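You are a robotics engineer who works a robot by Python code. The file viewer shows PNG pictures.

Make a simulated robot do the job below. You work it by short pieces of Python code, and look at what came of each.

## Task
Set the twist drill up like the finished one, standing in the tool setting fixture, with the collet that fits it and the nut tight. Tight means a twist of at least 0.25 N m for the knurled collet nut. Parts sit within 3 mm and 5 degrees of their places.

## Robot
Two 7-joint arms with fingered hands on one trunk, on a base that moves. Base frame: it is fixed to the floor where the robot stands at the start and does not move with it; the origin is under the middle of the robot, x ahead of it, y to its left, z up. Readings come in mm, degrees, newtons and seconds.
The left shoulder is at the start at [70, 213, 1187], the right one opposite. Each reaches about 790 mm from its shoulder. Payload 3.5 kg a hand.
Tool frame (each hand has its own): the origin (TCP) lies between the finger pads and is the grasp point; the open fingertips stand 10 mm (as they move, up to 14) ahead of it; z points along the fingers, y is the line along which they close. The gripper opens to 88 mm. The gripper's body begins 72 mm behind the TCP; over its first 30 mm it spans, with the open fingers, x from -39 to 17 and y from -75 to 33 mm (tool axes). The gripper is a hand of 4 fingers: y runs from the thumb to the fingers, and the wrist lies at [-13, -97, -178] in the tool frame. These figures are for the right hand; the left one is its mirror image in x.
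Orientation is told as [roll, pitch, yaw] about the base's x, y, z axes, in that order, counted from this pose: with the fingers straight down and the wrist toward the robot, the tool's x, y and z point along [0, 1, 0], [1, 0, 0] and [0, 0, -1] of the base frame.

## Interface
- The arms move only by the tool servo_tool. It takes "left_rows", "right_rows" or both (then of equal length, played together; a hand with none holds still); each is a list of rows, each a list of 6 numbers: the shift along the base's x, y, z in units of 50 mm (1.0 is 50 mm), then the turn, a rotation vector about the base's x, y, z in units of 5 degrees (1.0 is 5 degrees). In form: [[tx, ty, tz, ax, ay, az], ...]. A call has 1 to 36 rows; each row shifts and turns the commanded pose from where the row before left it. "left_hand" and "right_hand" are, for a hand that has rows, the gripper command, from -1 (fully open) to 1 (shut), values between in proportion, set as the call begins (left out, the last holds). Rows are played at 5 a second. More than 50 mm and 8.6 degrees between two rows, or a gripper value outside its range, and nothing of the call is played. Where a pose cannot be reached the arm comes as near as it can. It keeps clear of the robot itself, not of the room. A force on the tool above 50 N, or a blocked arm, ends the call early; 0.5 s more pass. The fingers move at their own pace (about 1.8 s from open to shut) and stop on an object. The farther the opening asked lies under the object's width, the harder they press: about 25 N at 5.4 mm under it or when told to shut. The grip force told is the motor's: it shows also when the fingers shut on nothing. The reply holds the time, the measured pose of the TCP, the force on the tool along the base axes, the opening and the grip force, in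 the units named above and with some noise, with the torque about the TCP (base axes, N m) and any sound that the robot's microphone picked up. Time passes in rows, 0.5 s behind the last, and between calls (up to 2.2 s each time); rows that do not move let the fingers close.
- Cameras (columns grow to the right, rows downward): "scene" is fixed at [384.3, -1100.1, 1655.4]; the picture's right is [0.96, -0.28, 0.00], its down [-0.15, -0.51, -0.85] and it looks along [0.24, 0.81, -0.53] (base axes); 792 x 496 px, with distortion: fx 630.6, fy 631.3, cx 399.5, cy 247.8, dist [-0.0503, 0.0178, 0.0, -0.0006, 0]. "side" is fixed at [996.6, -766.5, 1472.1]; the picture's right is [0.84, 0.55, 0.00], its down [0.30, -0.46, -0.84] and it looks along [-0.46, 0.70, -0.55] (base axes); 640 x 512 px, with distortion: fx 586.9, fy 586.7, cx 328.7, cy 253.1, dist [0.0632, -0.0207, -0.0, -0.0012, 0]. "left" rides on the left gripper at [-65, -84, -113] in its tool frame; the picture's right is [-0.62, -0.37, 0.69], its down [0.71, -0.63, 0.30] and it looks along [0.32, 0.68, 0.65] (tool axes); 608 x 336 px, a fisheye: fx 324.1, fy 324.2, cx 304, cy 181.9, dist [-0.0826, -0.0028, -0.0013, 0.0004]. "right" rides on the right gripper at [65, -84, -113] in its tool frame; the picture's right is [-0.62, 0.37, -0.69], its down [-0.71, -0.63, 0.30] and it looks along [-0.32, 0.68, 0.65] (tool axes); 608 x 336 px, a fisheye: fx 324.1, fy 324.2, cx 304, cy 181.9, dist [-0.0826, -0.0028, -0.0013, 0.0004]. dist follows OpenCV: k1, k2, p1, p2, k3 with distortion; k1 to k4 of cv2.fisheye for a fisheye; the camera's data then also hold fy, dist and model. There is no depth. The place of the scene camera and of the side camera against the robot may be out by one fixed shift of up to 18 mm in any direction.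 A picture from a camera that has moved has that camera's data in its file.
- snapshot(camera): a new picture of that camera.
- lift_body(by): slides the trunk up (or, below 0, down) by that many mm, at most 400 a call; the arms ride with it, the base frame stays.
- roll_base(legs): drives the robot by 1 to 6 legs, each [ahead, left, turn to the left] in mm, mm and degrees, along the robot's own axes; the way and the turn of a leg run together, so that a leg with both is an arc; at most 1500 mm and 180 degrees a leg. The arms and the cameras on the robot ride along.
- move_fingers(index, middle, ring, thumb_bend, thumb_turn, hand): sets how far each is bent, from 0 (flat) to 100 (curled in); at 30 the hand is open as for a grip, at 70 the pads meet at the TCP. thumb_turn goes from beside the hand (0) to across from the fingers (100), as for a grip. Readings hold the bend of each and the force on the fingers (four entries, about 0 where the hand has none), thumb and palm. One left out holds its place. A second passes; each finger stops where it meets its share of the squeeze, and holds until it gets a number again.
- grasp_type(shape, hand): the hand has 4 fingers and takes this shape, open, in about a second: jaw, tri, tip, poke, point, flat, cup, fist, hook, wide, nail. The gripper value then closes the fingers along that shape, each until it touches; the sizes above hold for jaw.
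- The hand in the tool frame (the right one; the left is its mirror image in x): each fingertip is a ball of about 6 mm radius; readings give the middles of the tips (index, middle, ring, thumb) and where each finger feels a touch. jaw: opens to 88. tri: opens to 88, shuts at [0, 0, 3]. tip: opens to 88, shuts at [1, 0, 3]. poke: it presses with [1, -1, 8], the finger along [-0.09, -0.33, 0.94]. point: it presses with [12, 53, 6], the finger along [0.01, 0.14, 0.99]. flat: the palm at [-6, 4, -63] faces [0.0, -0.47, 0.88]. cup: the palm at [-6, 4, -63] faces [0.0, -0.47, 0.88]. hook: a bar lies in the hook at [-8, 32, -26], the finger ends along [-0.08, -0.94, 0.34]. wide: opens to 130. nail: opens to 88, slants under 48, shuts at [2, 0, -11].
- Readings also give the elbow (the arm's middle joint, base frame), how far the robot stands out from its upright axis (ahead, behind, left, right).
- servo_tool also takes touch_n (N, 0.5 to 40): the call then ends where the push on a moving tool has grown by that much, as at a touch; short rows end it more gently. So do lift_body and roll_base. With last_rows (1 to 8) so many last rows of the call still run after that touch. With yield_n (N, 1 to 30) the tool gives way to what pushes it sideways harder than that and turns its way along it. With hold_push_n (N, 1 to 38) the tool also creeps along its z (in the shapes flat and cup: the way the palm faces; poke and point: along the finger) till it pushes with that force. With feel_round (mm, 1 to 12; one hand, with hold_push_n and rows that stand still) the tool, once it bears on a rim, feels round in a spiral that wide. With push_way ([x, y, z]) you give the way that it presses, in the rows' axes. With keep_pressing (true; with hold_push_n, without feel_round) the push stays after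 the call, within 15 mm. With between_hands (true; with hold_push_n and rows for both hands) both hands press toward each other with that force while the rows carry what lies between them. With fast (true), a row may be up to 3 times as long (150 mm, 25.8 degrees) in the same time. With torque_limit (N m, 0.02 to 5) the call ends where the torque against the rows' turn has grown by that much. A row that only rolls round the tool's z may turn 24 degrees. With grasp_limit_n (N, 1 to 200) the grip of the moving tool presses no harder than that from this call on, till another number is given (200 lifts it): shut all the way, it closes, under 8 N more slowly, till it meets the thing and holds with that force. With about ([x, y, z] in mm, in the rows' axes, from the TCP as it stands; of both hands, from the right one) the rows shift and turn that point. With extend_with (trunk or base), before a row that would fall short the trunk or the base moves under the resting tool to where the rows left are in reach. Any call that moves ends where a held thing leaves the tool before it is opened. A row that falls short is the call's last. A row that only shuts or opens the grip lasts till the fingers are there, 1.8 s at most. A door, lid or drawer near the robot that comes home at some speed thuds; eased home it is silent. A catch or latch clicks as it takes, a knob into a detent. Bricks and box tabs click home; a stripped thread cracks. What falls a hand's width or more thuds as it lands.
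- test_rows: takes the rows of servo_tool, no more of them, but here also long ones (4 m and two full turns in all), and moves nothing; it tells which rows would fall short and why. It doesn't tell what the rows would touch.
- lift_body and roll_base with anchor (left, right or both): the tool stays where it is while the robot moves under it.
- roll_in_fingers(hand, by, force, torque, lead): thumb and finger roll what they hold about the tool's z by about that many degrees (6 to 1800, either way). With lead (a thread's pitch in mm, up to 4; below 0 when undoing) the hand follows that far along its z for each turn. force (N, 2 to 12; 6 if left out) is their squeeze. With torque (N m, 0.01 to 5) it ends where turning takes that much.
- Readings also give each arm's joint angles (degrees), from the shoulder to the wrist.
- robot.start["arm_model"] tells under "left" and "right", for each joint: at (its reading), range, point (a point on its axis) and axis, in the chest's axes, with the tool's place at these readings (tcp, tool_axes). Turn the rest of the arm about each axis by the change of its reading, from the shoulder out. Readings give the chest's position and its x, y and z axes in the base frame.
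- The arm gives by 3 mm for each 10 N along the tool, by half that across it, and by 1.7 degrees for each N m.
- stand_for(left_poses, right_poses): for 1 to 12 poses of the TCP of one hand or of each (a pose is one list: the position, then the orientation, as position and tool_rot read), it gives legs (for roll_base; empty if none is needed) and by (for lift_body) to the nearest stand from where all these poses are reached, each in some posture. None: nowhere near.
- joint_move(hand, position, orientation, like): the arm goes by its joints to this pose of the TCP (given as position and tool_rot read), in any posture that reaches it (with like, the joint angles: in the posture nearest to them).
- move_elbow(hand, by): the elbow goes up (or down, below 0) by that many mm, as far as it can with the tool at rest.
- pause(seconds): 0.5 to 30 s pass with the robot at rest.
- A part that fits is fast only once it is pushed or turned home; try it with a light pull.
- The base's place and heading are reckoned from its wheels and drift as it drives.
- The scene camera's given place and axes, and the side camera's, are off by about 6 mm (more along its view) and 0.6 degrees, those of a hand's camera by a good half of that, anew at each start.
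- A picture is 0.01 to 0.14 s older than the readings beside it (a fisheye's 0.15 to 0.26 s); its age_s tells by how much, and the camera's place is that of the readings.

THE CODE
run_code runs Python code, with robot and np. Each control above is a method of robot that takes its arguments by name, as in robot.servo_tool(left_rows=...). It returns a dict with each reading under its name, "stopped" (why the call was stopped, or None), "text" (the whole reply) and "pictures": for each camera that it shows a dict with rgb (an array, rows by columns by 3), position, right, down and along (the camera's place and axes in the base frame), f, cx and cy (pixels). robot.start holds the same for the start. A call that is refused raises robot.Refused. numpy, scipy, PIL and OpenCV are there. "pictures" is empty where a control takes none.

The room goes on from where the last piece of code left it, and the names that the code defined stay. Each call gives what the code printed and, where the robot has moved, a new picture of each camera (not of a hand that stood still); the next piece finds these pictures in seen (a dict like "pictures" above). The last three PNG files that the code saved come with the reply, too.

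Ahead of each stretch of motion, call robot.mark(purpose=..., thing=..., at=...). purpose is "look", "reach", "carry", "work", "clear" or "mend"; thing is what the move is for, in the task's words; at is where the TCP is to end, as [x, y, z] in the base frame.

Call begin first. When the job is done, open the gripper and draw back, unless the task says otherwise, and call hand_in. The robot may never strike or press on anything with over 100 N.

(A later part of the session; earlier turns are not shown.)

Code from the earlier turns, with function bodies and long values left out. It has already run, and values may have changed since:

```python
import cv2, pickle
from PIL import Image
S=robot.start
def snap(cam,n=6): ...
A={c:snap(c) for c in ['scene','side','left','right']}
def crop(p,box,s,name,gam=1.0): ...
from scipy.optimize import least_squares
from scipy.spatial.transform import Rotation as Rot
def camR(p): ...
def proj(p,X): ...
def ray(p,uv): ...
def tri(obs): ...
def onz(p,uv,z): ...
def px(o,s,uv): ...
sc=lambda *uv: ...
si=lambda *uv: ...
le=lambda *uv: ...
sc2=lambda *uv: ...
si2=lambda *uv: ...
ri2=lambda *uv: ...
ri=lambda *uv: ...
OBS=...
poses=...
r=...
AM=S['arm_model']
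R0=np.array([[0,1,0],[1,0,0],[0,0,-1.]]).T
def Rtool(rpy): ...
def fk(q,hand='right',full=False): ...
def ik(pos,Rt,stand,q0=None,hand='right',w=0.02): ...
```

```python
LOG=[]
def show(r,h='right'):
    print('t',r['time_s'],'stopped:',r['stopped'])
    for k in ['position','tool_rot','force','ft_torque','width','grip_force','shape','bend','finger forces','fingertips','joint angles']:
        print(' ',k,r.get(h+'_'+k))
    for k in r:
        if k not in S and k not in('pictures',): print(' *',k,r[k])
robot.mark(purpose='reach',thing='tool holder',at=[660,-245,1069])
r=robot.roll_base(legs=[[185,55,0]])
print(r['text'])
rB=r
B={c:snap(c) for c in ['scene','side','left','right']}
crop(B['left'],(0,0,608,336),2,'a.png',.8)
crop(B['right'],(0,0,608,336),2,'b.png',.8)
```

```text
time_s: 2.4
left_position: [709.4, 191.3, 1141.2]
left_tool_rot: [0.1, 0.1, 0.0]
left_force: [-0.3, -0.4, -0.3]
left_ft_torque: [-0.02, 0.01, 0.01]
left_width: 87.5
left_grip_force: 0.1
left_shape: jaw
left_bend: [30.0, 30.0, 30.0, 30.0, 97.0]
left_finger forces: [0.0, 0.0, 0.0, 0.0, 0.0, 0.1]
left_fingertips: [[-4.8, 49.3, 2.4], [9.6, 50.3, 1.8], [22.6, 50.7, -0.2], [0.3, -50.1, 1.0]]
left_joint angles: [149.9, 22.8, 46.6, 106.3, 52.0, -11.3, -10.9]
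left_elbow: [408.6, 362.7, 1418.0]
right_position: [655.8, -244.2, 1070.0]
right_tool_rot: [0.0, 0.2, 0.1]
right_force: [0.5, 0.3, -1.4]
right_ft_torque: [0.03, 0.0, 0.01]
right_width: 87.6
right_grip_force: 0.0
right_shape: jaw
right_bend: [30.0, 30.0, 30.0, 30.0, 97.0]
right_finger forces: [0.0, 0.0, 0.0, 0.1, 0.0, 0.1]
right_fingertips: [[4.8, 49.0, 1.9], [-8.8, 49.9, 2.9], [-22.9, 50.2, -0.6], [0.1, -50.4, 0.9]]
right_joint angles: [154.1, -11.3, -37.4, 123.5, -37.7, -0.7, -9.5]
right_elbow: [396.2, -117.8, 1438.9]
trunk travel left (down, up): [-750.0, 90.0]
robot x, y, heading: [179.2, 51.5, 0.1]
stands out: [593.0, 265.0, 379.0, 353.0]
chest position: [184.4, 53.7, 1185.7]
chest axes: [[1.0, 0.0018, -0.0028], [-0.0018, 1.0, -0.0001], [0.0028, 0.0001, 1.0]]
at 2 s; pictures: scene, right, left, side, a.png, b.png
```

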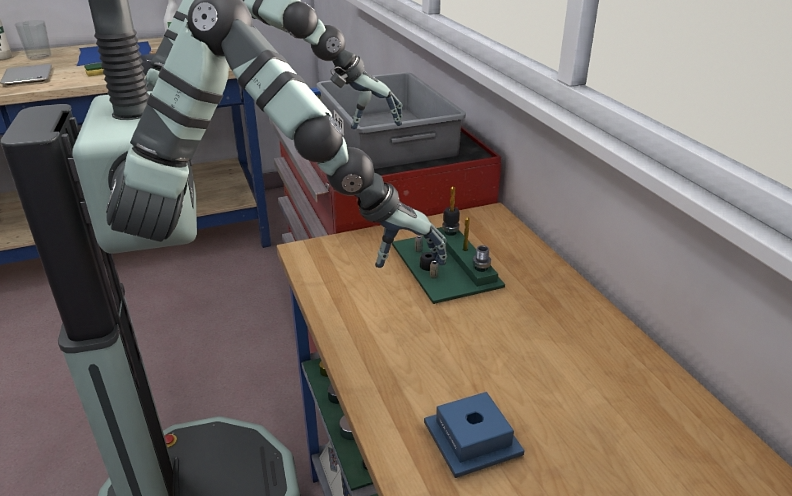

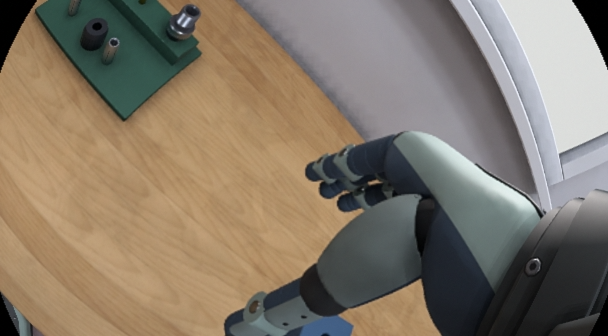

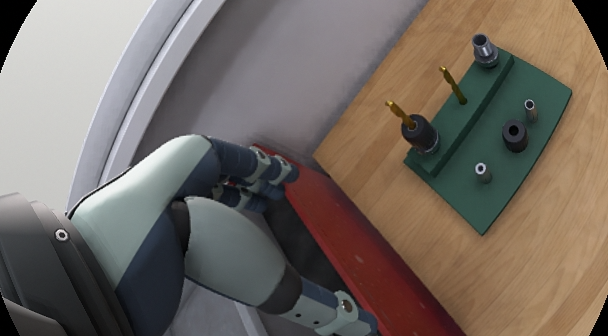

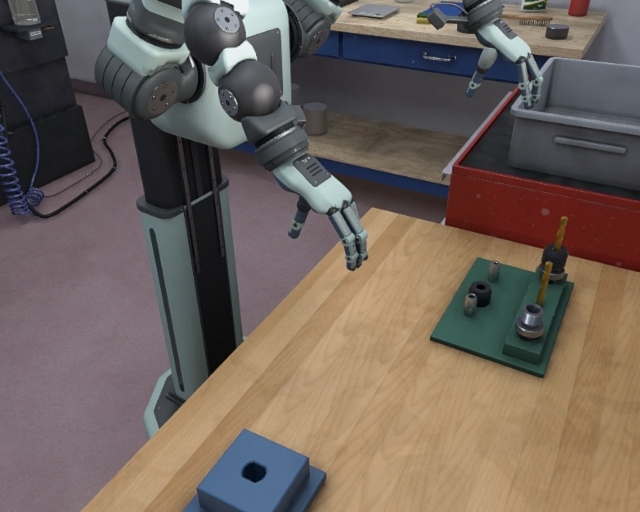

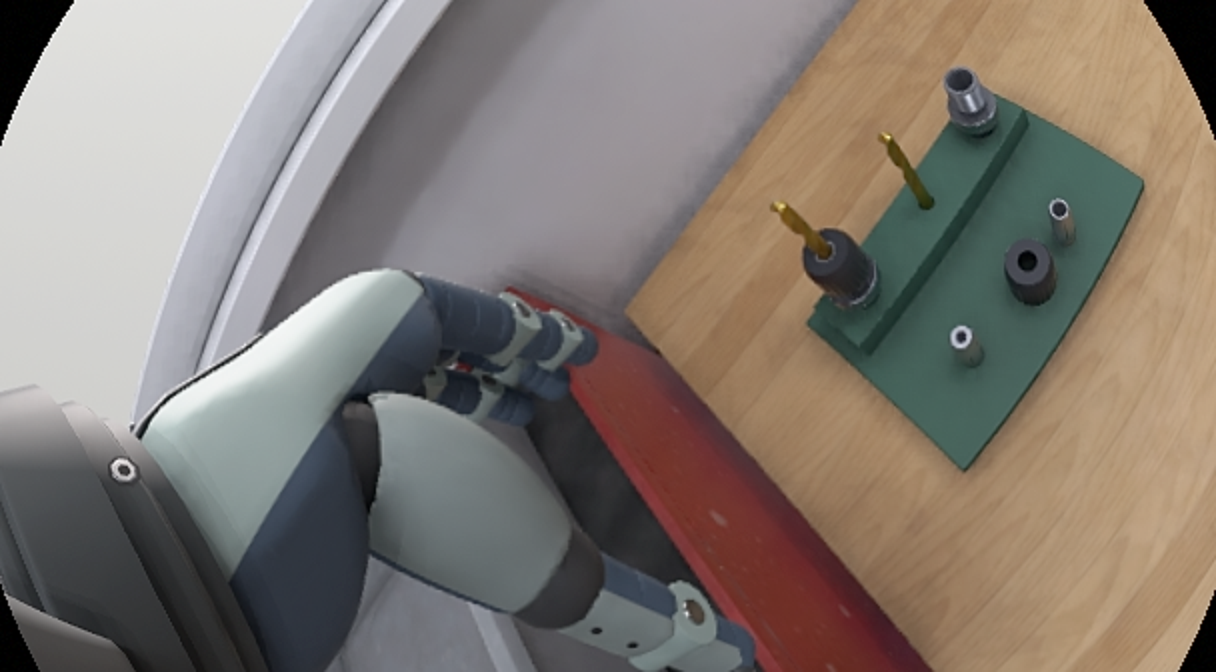

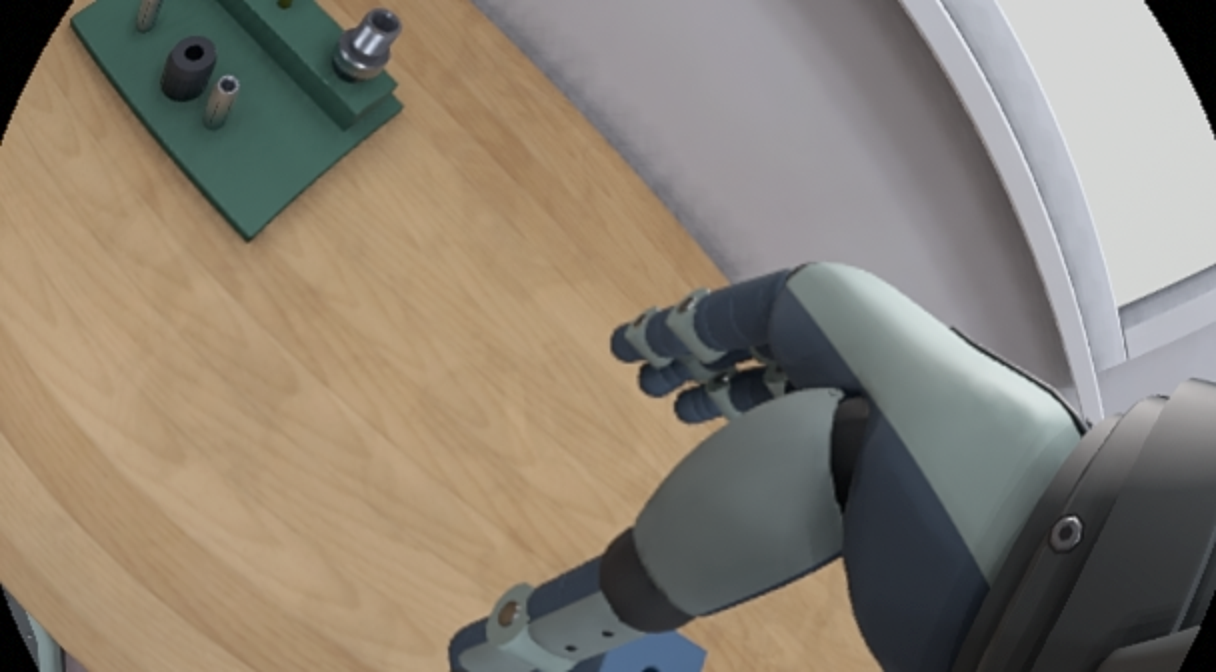

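```python
g=lambda p:cv2.cvtColor(p['rgb'],cv2.COLOR_RGB2GRAY).astype(np.float32)
print(cv2.phaseCorrelate(g(A['scene'])[300:490,400:700],g(B['scene'])[300:490,400:700]))
print(cv2.phaseCorrelate(g(A['side'])[200:400,400:640],g(B['side'])[200:400,400:640]))
crop(B['left'],(380,25,580,240),5,'a.png',.7)
crop(B['right'],(25,0,215,125),6,'b.png',.7)
crop(B['right'],(210,140,380,336),6,'c.png',.7)
for c in B: print(c,B[c]['position'])
```

```text
((0.002829241919442893, -0.0028305731955953206), 0.9770865470170975)
((-0.02265059313415918, 0.017571420743323074), 0.9832546678384145)
scene [  384.3 -1100.1  1655.4]
side [ 996.6 -766.6 1472.1]
left [ 624.5  126.1 1254.8]
right [ 570.7 -179.8 1182.7]
at 2 s; pictures: a.png, b.png, c.png
```

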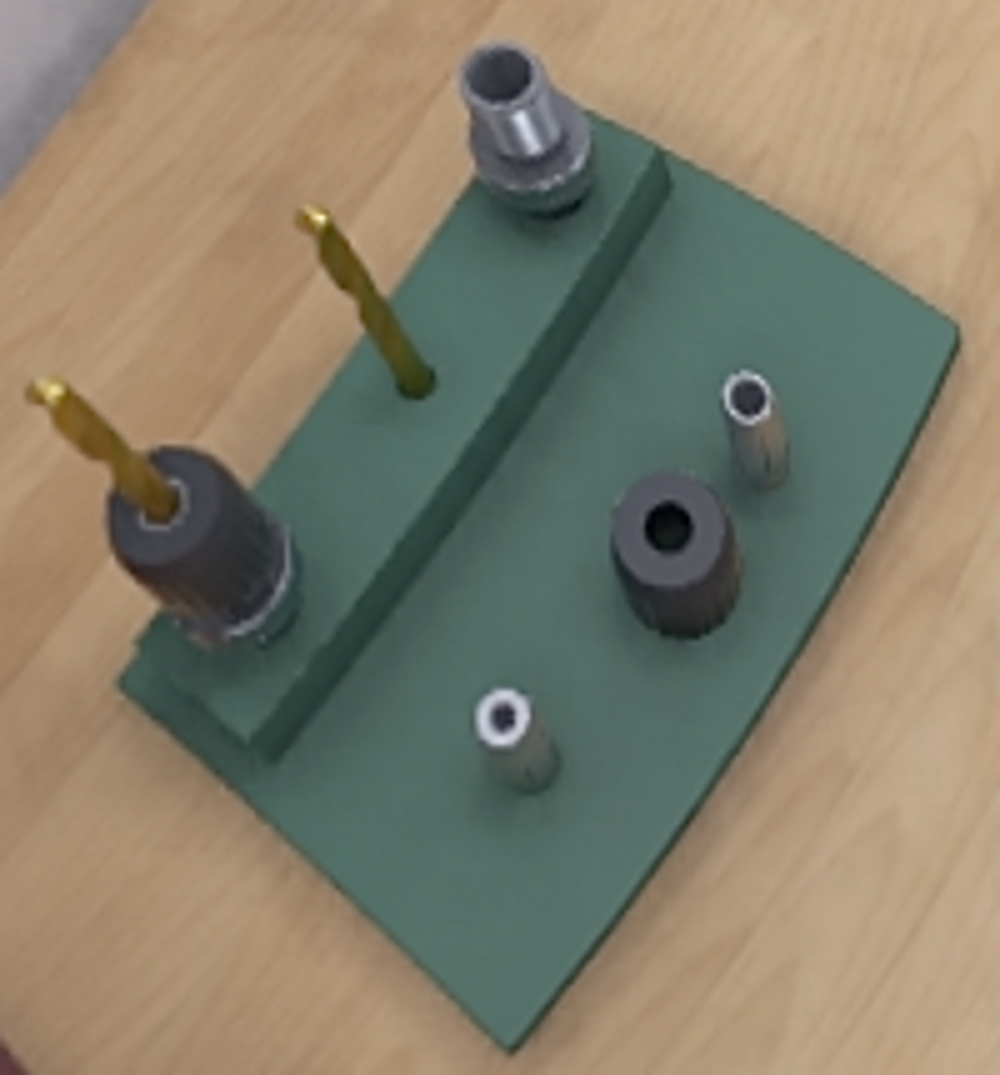

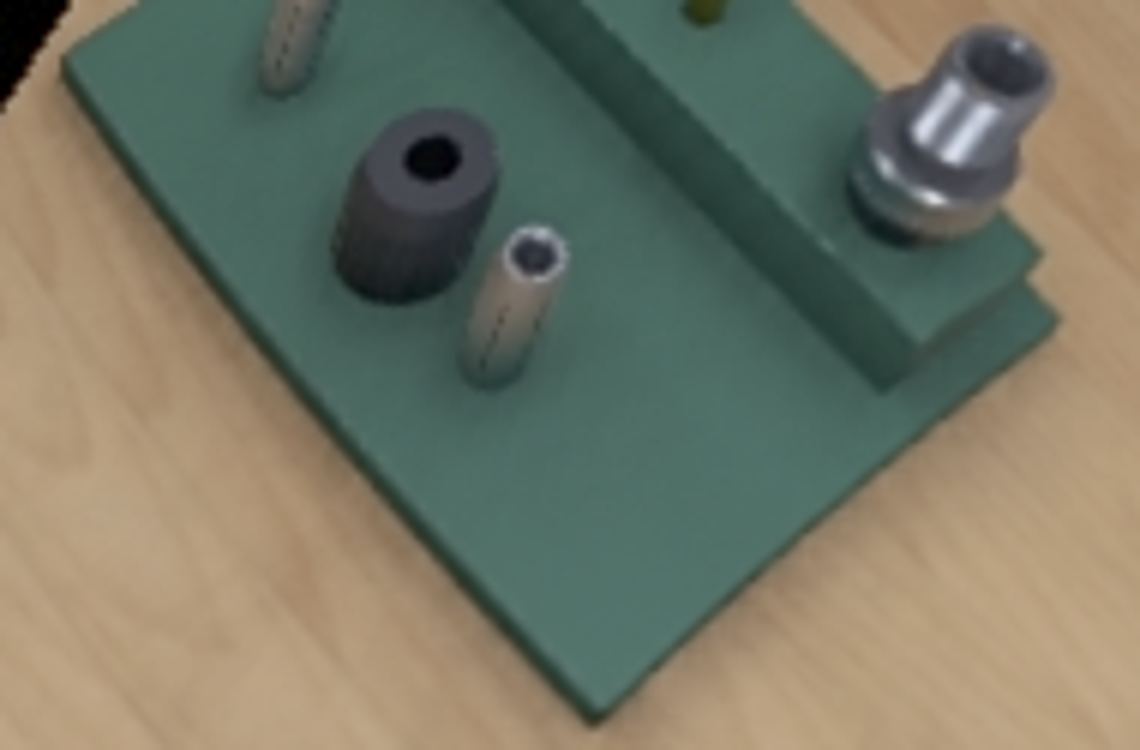

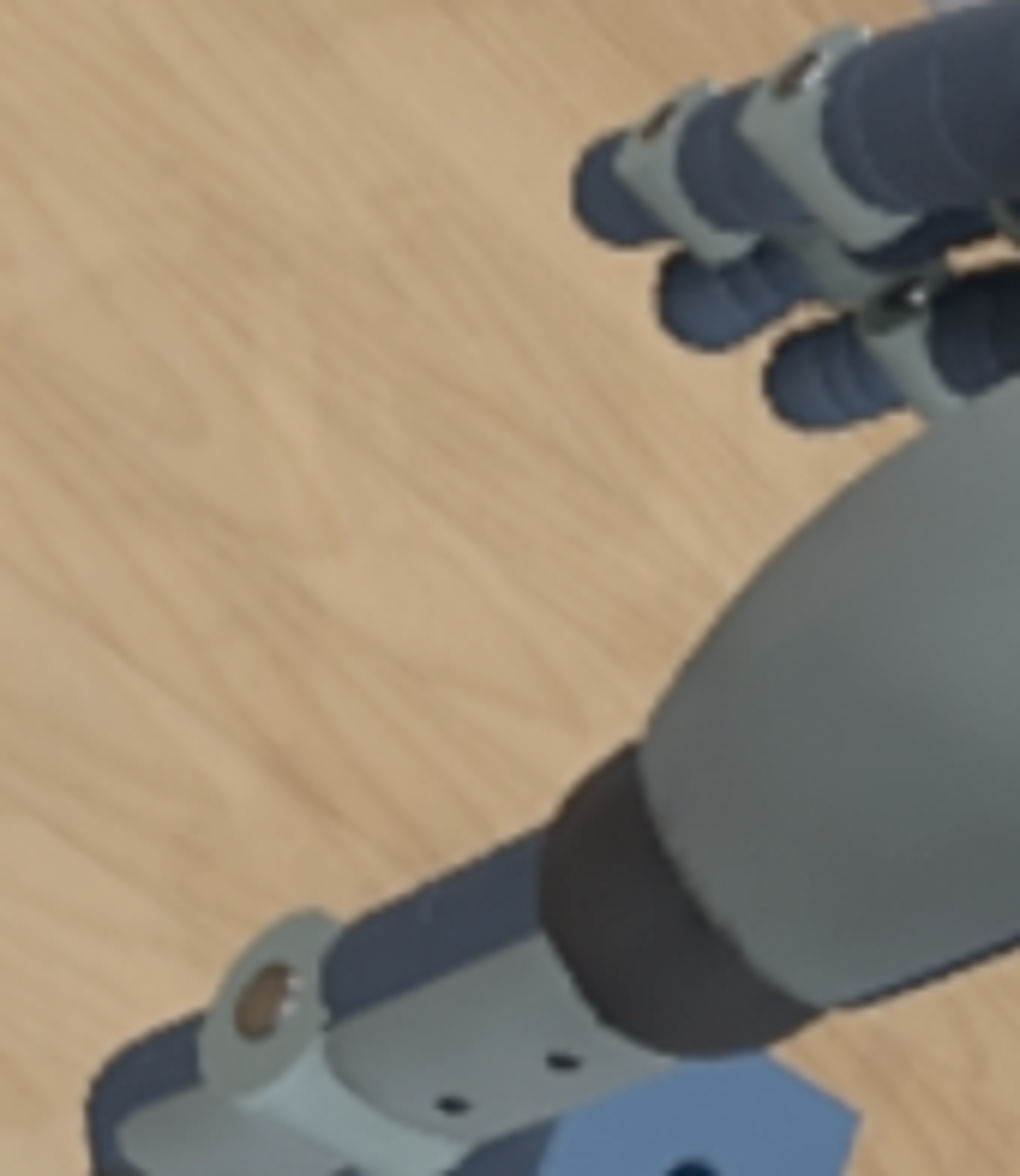

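```python
from PIL import ImageDraw
def tips(r,h):
    return np.array(r[h+'_position'])+np.array(r[h+'_fingertips'])@Rtool(r[h+'_tool_rot']).T
def cropim(p,box,s,gam=.8,pts=None,lines=None,grid=False):
    a=(255*(p['rgb']/255.)**gam).astype(np.uint8)
    im=Image.fromarray(a).crop(box); im=im.resize((im.width*s,im.height*s),Image.BICUBIC); d=ImageDraw.Draw(im)
    T=lambda uv:((np.array(uv)-box[:2]+.5)*s-.5)
    if pts is not None:
        for u,v in T(proj(p,pts)): d.line([u-5,v,u+5,v],fill='red'); d.line([u,v-5,u,v+5],fill='red')
    for L in (lines or []):
        q=T(proj(p,L)); d.line([tuple(x) for x in q],fill=(255,0,255))
    return im
def mont(ims,name,cols=None):
    cols=cols or len(ims); w=max(i.width for i in ims); h=max(i.height for i in ims); rows=-(-len(ims)//cols)
    M=Image.new('RGB',(w*cols,h*rows))
    for k,i in enumerate(ims): M.paste(i,(k%cols*w,k//cols*h))
    M.save(name)
def around(p,X,hw,hh=None):
    u,v=proj(p,X).mean(0).round().astype(int); hh=hh or hw; return (int(u-hw),int(v-hh),int(u+hw),int(v+hh))
for nm,(V,rr) in {'a.png':(A,S),'b.png':(B,rB)}.items():
    ims=[]
    for c in ['scene','side']:
        for h in ['right','left']:
            T=tips(rr,h); box=around(V[c],[(T[1]+T[3])/2],45,30); print(nm,c,h,box); ims.append(cropim(V[c],box,8,pts=T))
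    mont(ims,nm,2)
ims=[cropim(B['right'],(290,140,380,230),8,pts=tips(rB,'right')),cropim(B['left'],(228,140,318,230),8,pts=tips(rB,'left'))]
mont(ims,'c.png')
```

```text
a.png scene right (266, 269, 356, 329)
a.png scene left (253, 114, 343, 174)
a.png side right (145, 201, 235, 261)
a.png side left (343, 63, 433, 123)
b.png scene right (366, 232, 456, 292)
b.png scene left (330, 96, 420, 156)
b.png side right (281, 221, 371, 281)
b.png side left (454, 73, 544, 133)
at 2 s; pictures: a.png, b.png, c.png
```

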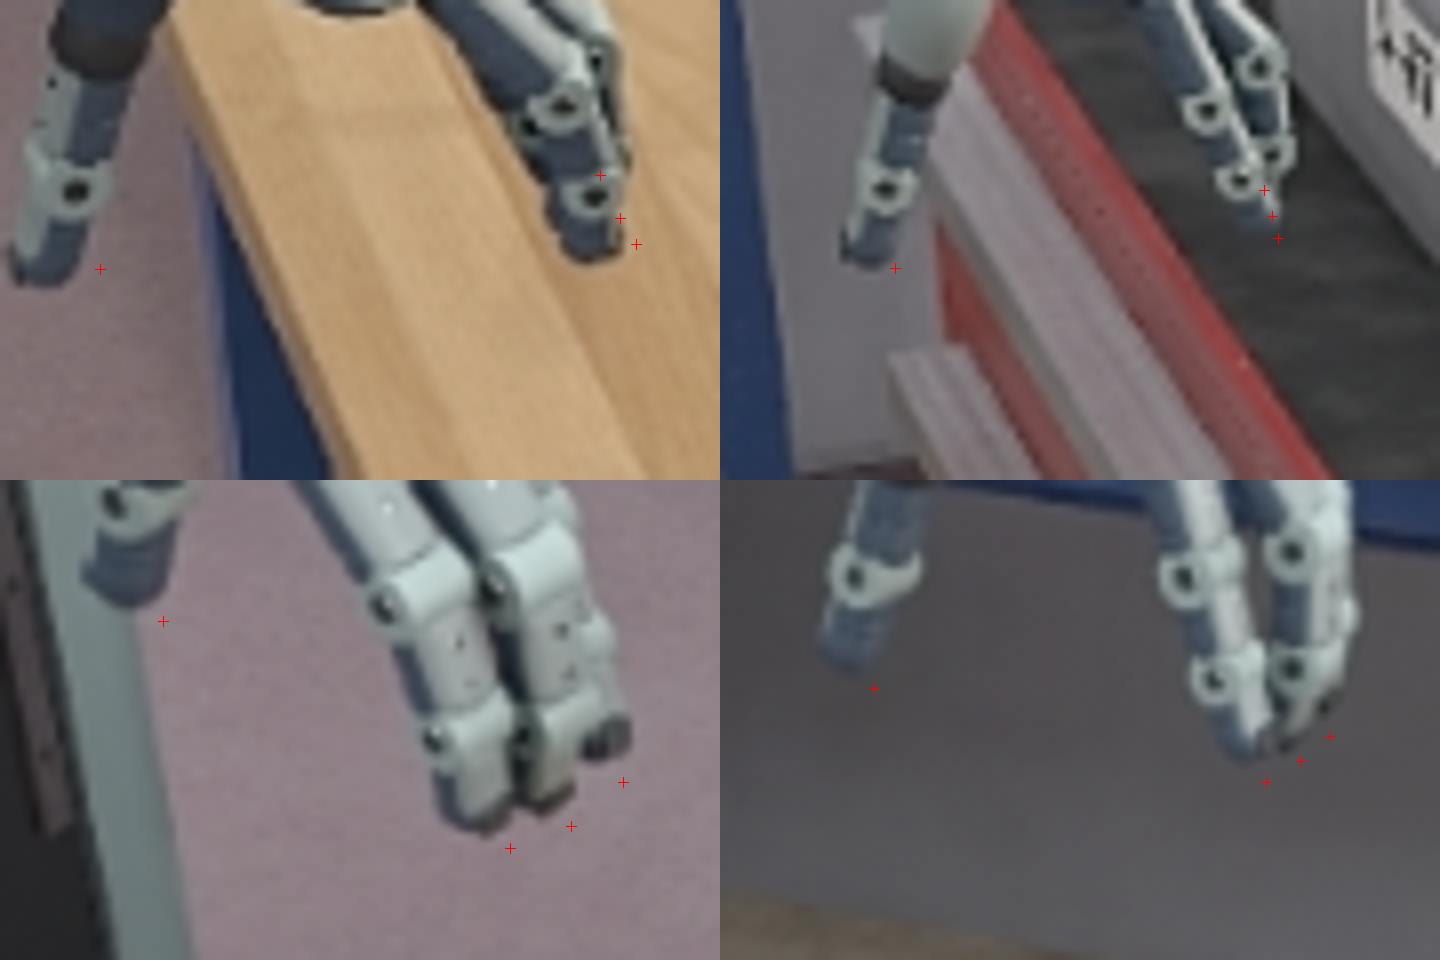

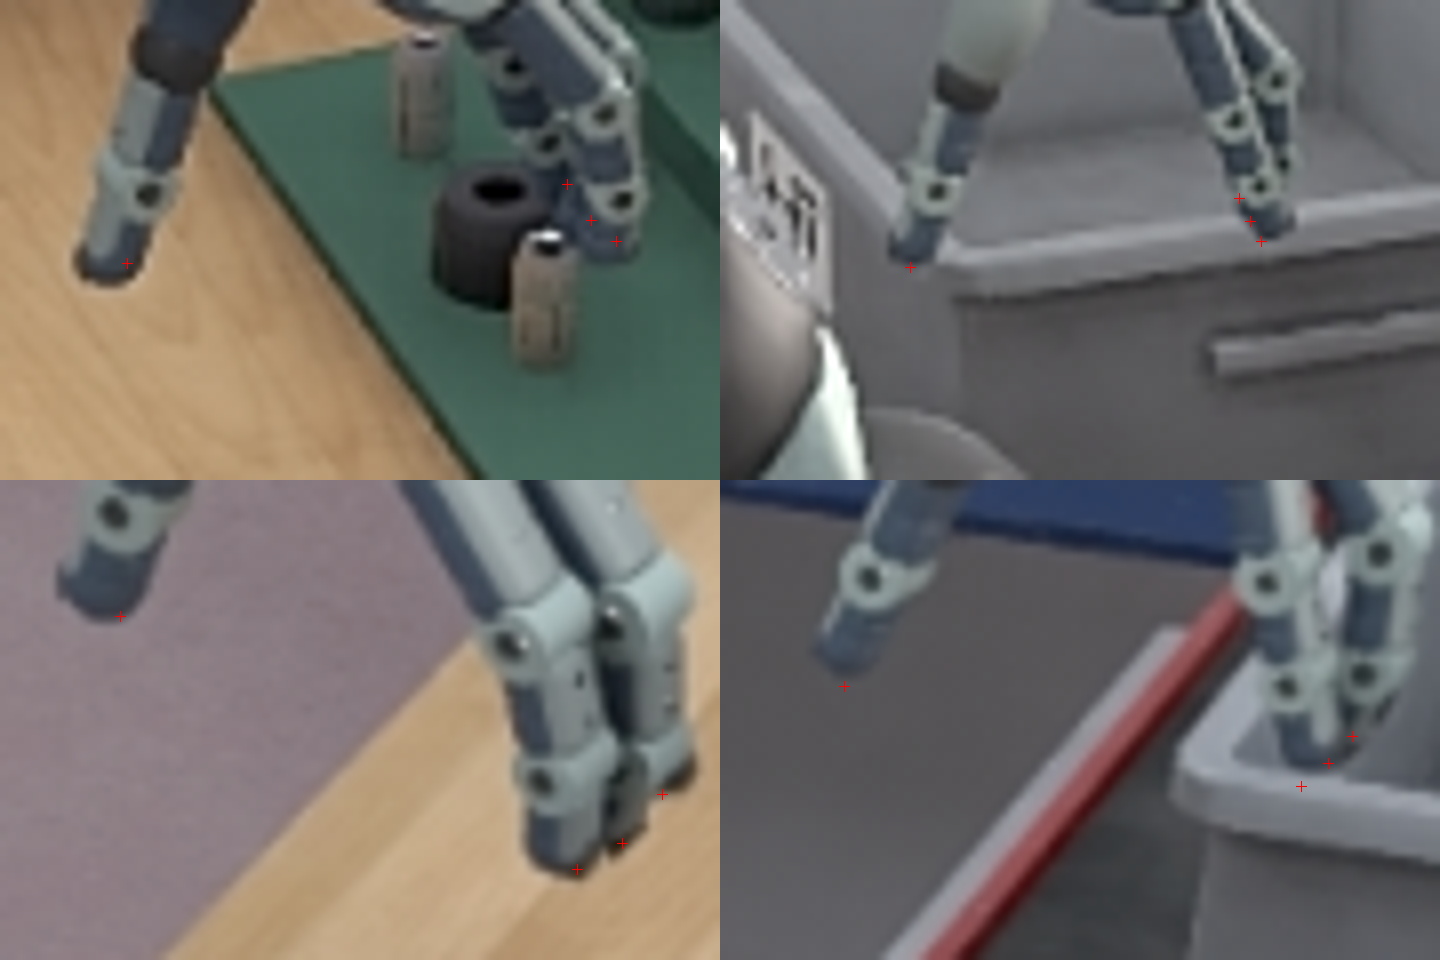

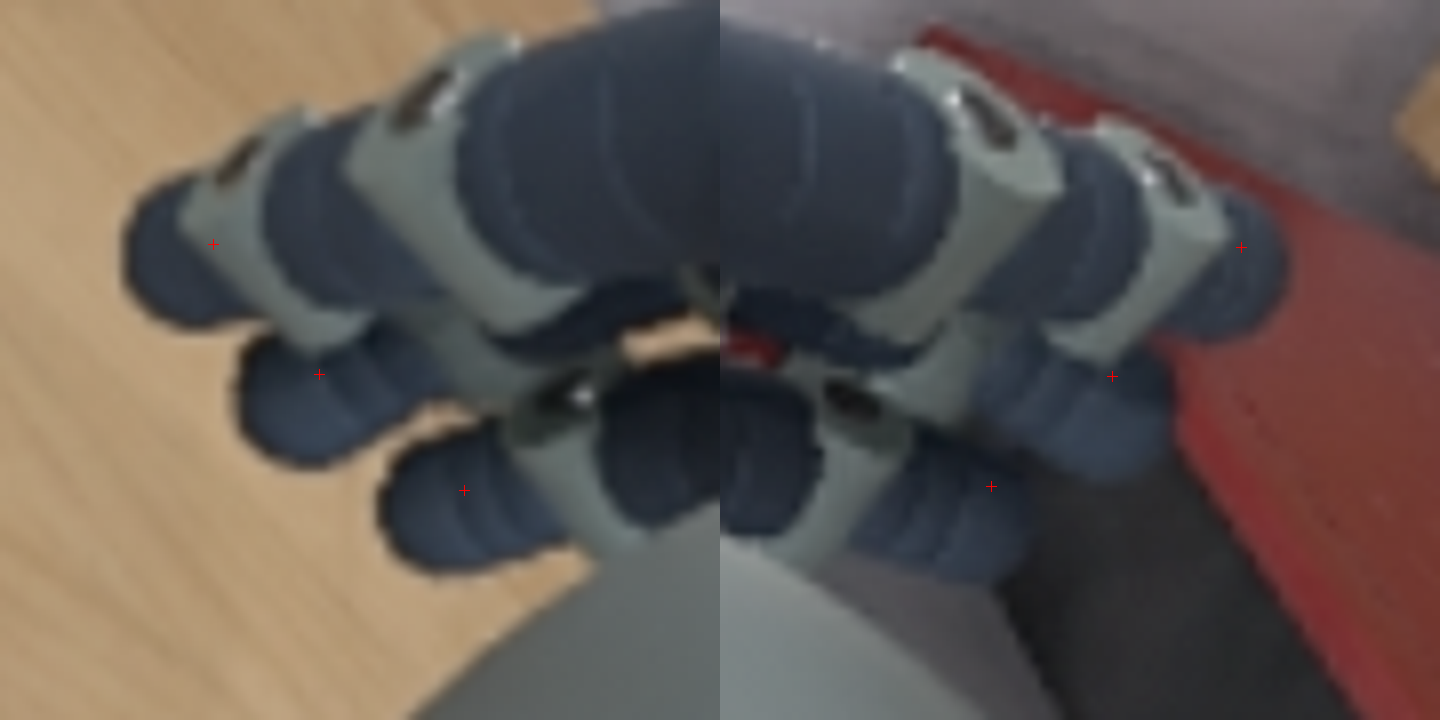

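```python
# views: name -> (picture, camera, frame(A/B))
VIEWS={'scene':(B['scene'],'scene','B'),'side':(B['side'],'side','B'),
 'lA':(A['left'],'left','A'),'rA':(A['right'],'right','A'),'lB':(B['left'],'left','B'),'rB':(B['right'],'right','B')}
PO=[]  # (point, view, uv, sigma)
for k,o in OBS.items():
    for c,uv in o: PO.append((k,{'left':'lA','right':'rA'}.get(c,c),uv,.5))
def add(view,o,s,d,sig=.4):
    for k,uv in d.items(): PO.append((k,view,px(o,s,uv),sig))
add('lB',(380,25),5,dict(T1=(510,1050),T2=(957,326),T4=(119,684),B2=(657,145),B1=(250,742),B4=(135,643),holder_top=(502,75),nut_top=(668,527),cA_top=(747,397),cB_top=(503,717),drill_tip=(310,213),fin_tip=(43,390),drill_base=(416,381),fin_nut=(161,502)))
add('rB',(25,0),6,dict(T1=(65,63),T2=(597,712),T3=(1058,317),B2=(920,348),B3=(1043,253),holder_top=(1002,64),nut_top=(433,158),cA_top=(535,254)))
add('rB',(210,140),6,dict(F1=(860,1115)),.7)
KO=[]  # known points (X, frame, view, uv, sigma)
def addtips(r,h,frame,view,o,s,d,sig):
    T=tips(r,h)
    for i,uv in d.items(): KO.append((T[i],frame,view,px(o,s,uv),sig))
addtips(S,'right','A','scene',(266,269),8,{3:(45,258),2:(590,234)},.7)
addtips(S,'left','A','scene',(253,114),8,{3:(146,243),0:(535,212)},.7)
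addtips(S,'right','A','side',(145,201),8,{3:(127,95),2:(474,322),1:(541,303),0:(598,250)},.7)
addtips(S,'left','A','side',(343,63),8,{3:(126,168),0:(523,258)},.7)
addtips(rB,'right','B','scene',(366,232),8,{3:(108,256),2:(606,235)},.6)
addtips(rB,'left','B','scene',(330,96),8,{3:(194,243),0:(552,218)},.6)
addtips(rB,'right','B','side',(281,221),8,{3:(103,110),2:(562,365),0:(660,280)},.6)
addtips(rB,'left','B','side',(454,73),8,{3:(126,168),0:(585,262)},.6)
# fingertips in hand cameras, in the tool frame
CAMT={}
for h in ['left','right']:
    Rt=Rtool(rB[h+'_tool_rot']); CAMT[h]=camR(B[h])@Rt; print(h,CAMT[h], Rt.T@(B[h]['position']-rB[h+'_position']),Rtool(S[h+'_tool_rot']).T@(A[h]['position']-S[h+'_position']))
```

```text
left [[-0.62 -0.37  0.69]
 [ 0.71 -0.63  0.3 ]
 [ 0.33  0.68  0.65]] [ -65.    -85.1  -113.57] [ -65.45  -84.08 -112.97]
right [[-0.62  0.37 -0.69]
 [-0.71 -0.63  0.31]
 [-0.32  0.69  0.65]] [  64.55  -85.38 -112.4 ] [  65.8   -85.09 -113.  ]
at 2 s; pictures: none, as the robot has not moved
```

```python
for i in range(6):
    r=robot.snapshot(camera='right'); p=r['pictures']['right']
    print(r.get('time_s'),r.get('right_position'),r.get('right_tool_rot'),p['position'],p['along']*100,r.get('right_force'))
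print(r.keys())
```

```text
None None None [ 570.7 -179.8 1182.7] [ 68.39 -32.27 -65.43] None
None None None [ 570.7 -179.8 1182.7] [ 68.39 -32.27 -65.43] None
None None None [ 570.7 -179.8 1182.7] [ 68.39 -32.27 -65.43] None
None None None [ 570.7 -179.8 1182.7] [ 68.39 -32.27 -65.43] None
None None None [ 570.7 -179.8 1182.7] [ 68.39 -32.27 -65.43] None
None None None [ 570.7 -179.8 1182.7] [ 68.39 -32.27 -65.43] None
dict_keys(['stopped', 'text', 'taken', 'pictures'])
at 2 s; pictures: none, as the robot has not moved
```

```python
CP={'right':np.array([65,-84.3,-113.]),'left':np.array([-65,-84.3,-113.])}
TO=[] # tool-frame points in hand cams
def addtool(r,h,o,s,d,sig=.5):
    for i,uv in d.items(): TO.append((np.array(r[h+'_fingertips'][i]),h,px(o,s,uv),sig))
addtool(rB,'right',(290,140),8,{0:(197,253),1:(308,398),2:(448,505)})
addtool(rB,'left',(228,140),8,{0:(495,268),1:(383,412),2:(245,513)})
def adj(p,dp,dr):   # dp, dr in camera axes (mm, deg)
    R=camR(p); q=dict(p); q['position']=p['position']+R.T@dp
    R2=Rot.from_rotvec(np.radians(dr)).as_matrix().T@R; q['right'],q['down'],q['along']=R2; return q
def toolcam(h):
    q=dict(B[h]); q['position']=CP[h]; q['right'],q['down'],q['along']=CAMT[h]; return q
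SAMEZ=[['T1','T2','T3','T4'],['B1','B2','B3','B4','drill_base'],['F1','F2','F4','F_hole'],['cA_top','cB_top']]
PRI=[]
def solve(verbose=True):
    global CAL,PTS,VADJ,FA
    names=sorted({o[0] for o in PO}); vs=[v for v in VIEWS if VIEWS[v][1] in('left','right')]
    X0=[]
    for n in names:
        ob=[(VIEWS[v][0],uv) for k,v,uv,s in PO if k==n]
        X0.append(PTS[n] if n in PTS else (tri(ob)[0] if len(ob)>1 else onz(ob[0][0],ob[0][1],900)))
    cams=['scene','side','left','right']
    def unpack(x):
        cal={c:x[6*i:6*i+6] for i,c in enumerate(cams)}; fa=x[24:27]; sh=x[27:30]
        va={v:x[30+6*i:36+6*i] for i,v in enumerate(vs)}; o=30+6*len(vs)
        return cal,fa,sh,va,dict(zip(names,x[o:].reshape(-1,3)))
    def views(cal,fa,va):
        Rf=Rot.from_euler('z',fa[2],degrees=True).as_matrix(); tf=np.r_[fa[:2],0]; out={}
        for v,(p,c,fr) in VIEWS.items():
            d=cal[c]+(va[v] if v in va else 0); q=adj(p,d[:3],d[3:])
            if fr=='A':
                q['position']=Rf@q['position']+tf
                for a in('right','down','along'): q[a]=Rf@q[a]
            out[v]=q
        return out,Rf,tf
    def f(x,rep=False):
        cal,fa,sh,va,P=unpack(x); V,Rf,tf=views(cal,fa,va); res=[]
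        for v in V:
            ob=[o for o in PO if o[1]==v]
            if ob:
                e=proj(V[v],[P[o[0]] for o in ob])-np.array([o[2] for o in ob]); res.append((e/np.array([o[3] for o in ob])[:,None]).ravel())
                if rep: print(v,'rms',np.sqrt((e**2).mean()).round(2),[(o[0],ee.round(1)) for o,ee in zip(ob,e) if abs(ee).max()>.9])
            ob=[o for o in KO if o[2]==v]
            if ob:
                e=proj(V[v],[(Rf@o[0]+tf if o[1]=='A' else o[0]) for o in ob])-np.array([o[3] for o in ob]); res.append((e/np.array([o[4] for o in ob])[:,None]).ravel())
                if rep: print(v,'tips rms',np.sqrt((e**2).mean()).round(2))
        for h in('left','right'):
            ob=[o for o in TO if o[1]==h]; q=adj(toolcam(h),cal[h][:3],cal[h][3:])
            e=proj(q,[o[0] for o in ob])-np.array([o[2] for o in ob]); res.append((e/np.array([o[3] for o in ob])[:,None]).ravel())
            if rep: print(h,'tool',e.ravel().round(1))
            res+= [cal[h][:3]/2.5,cal[h][3:]/.3]
        for c in('scene','side'): res+=[(camR(VIEWS[c][0]).T@cal[c][:3]-sh)/6,cal[c][3:]/.6]
        res+=[sh/12,fa/[8,8,.5]]
        for v in vs: res+=[va[v][:3]/.5,va[v][3:]/.08]
        for gq in SAMEZ:
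            z=np.array([P[n][2] for n in gq if n in P]); res.append((z-z.mean())/.3)
        for fn in PRI: res.append(np.atleast_1d(fn(P)))
        return np.concatenate(res)
    x0=np.r_[np.concatenate([CAL[c] for c in cams]),FA,np.zeros(3+6*len(vs)),np.ravel(X0)]
    s=least_squares(f,x0,loss='soft_l1',f_scale=2,max_nfev=25)
    CAL,FA,sh,va,PTS=unpack(s.x); VADJ=views(CAL,FA,va)[0]
    C=np.linalg.pinv(s.jac.T@s.jac); sd=unpack(np.sqrt(np.diag(C)))
    if verbose:
        f(s.x,True); print('FA',FA)
        for c in cams: print(c,CAL[c],'+-',sd[0][c])
        for n in names: print(n,PTS[n].round(1),'+-',sd[4][n].round(1))
CAL={c:np.zeros(6) for c in['scene','side','left','right']}; FA=np.zeros(3); PTS={}
def cal(p,c): return adj(p,CAL[c][:3],CAL[c][3:])
solve()
```

```text
scene rms 0.26 []
scene tips rms 0.26
side rms 0.29 []
side tips rms 0.64
lA rms 0.35 [('fin_nut', array([1. , 0.2]))]
rA rms 0.47 []
lB rms 0.26 []
rB rms 16.36 [('F1', array([-60.2,  34.6]))]
left tool [ 0.4  0.8 -1.5 -1.1  0.8 -0. ]
right tool [ 0.2  1.2 -0.4 -1.   0.2 -0.2]
FA [-4.93 -3.17  0.35]
scene [ 9.27 -1.14 14.25 -0.18 -0.34 -0.64] +- [2.54 2.44 3.16 0.12 0.12 0.13]
side [ 3.96 -0.79  4.05 -0.48 -0.13 -0.13] +- [1.98 2.2  2.31 0.16 0.14 0.1 ]
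left [-0.03 -1.28 -2.29  0.09  0.5   0.33] +- [0.71 0.68 1.25 0.18 0.18 0.13]
right [ 0.48 -1.63 -2.02 -0.47 -0.01  0.29] +- [0.69 0.7  1.25 0.18 0.18 0.13]
B1 [840.4 141.6 881.8] +- [1.  1.  1.1]
B2 [859.1 -81.2 881.7] +- [0.9 0.9 1. ]
B3 [908.6 -76.  881.8] +- [1. 1. 1.]
B4 [889.7 145.7 881.9] +- [1.  1.1 1.1]
F1 [ 653.7 -420.9  901. ] +- [0.9 1.1 0.9]
F2 [ 662.1 -509.3  900.9] +- [1.  1.2 1. ]
F4 [ 741.5 -412.   900.9] +- [0.9 1.1 1. ]
F_hole [ 701.4 -459.8  901. ] +- [0.9 1.1 1. ]
G1 [ 637.1 -405.2  861.8] +- [1.1 1.2 1.3]
T1 [733.4 144.6 858.7] +- [0.8 1.  1.1]
T2 [ 754.  -101.5  858.6] +- [0.8 0.8 1. ]
T3 [922.4 -86.5 858.9] +- [1.1 1.  1.1]
T4 [901.4 159.1 858.9] +- [1.1 1.2 1.1]
cA_top [782.9 -19.6 897.3] +- [0.8 0.9 0.9]
cB_top [782.2  90.3 897.3] +- [0.8 0.9 0.9]
drill_base [875.8  32.6 881.9] +- [1.  1.  1.1]
drill_tip [873.1  33.3 966.8] +- [0.8 0.9 0.9]
fin_nut [867.9 112.4 944.7] +- [0.9 0.9 1. ]
fin_tip [ 866.2  112.9 1003.9] +- [0.8 0.8 0.9]
holder_top [880.9 -47.1 932.9] +- [0.9 0.9 1. ]
nut_top [782.9  22.1 889.4] +- [0.8 0.9 1. ]
at 2 s; pictures: none, as the robot has not moved
```

```python
PO=[(('F4',)+o[1:] if (o[0]=='F1' and o[1]=='rB') else o) for o in PO]
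solve(False); print({k:v.round(1) for k,v in PTS.items() if k[0] in 'Fh'})
def circ(c,z,d,n=48):
    t=np.linspace(0,2*np.pi,n+1); return np.c_[c[0]+d/2*np.cos(t),c[1]+d/2*np.sin(t),np.full(n+1,z)]
h=PTS['holder_top']
L=[circ(h,933,27),circ(h,933,19),circ(h,905,42),circ(h,893,42),circ(h,882,27)]
ims=[]
for v in ['scene','side','lA','rB']:
    p=VADJ[v]; box=around(p,[[h[0],h[1],908]],23); ims.append(cropim(p,box,14,gam=.6,lines=L))
mont(ims,'a.png',2)
ims=[]
for v in ['scene','side','lA','rB']:
    p=VADJ[v]; box=around(p,[[h[0],h[1],908]],23); ims.append(cropim(p,box,14,gam=.5))
mont(ims,'b.png',2)
n=PTS['nut_top']; c=PTS['cA_top']
L=[circ(n,889.4,32),circ(n,889.4,13),circ(n,858.7,36),circ(c,897.3,14),circ(c,897.3,10),circ(c,858.7,15)]
ims=[]
for v in ['side','lA','lB','rB']:
    p=VADJ[v]; box=around(p,[(n+c)/2-[0,0,17]],32); ims.append(cropim(p,box,10,gam=.6,lines=L))
mont(ims,'c.png',2)
```

```text
{'F1': array([ 652.5, -420.7,  900.8]), 'F2': array([ 661.3, -510.2,  901. ]), 'F4': array([ 740.6, -413.8,  901.3]), 'F_hole': array([ 700.8, -460.6,  901.1]), 'holder_top': array([881.2, -46.8, 932.3])}
at 2 s; pictures: a.png, b.png, c.png
```

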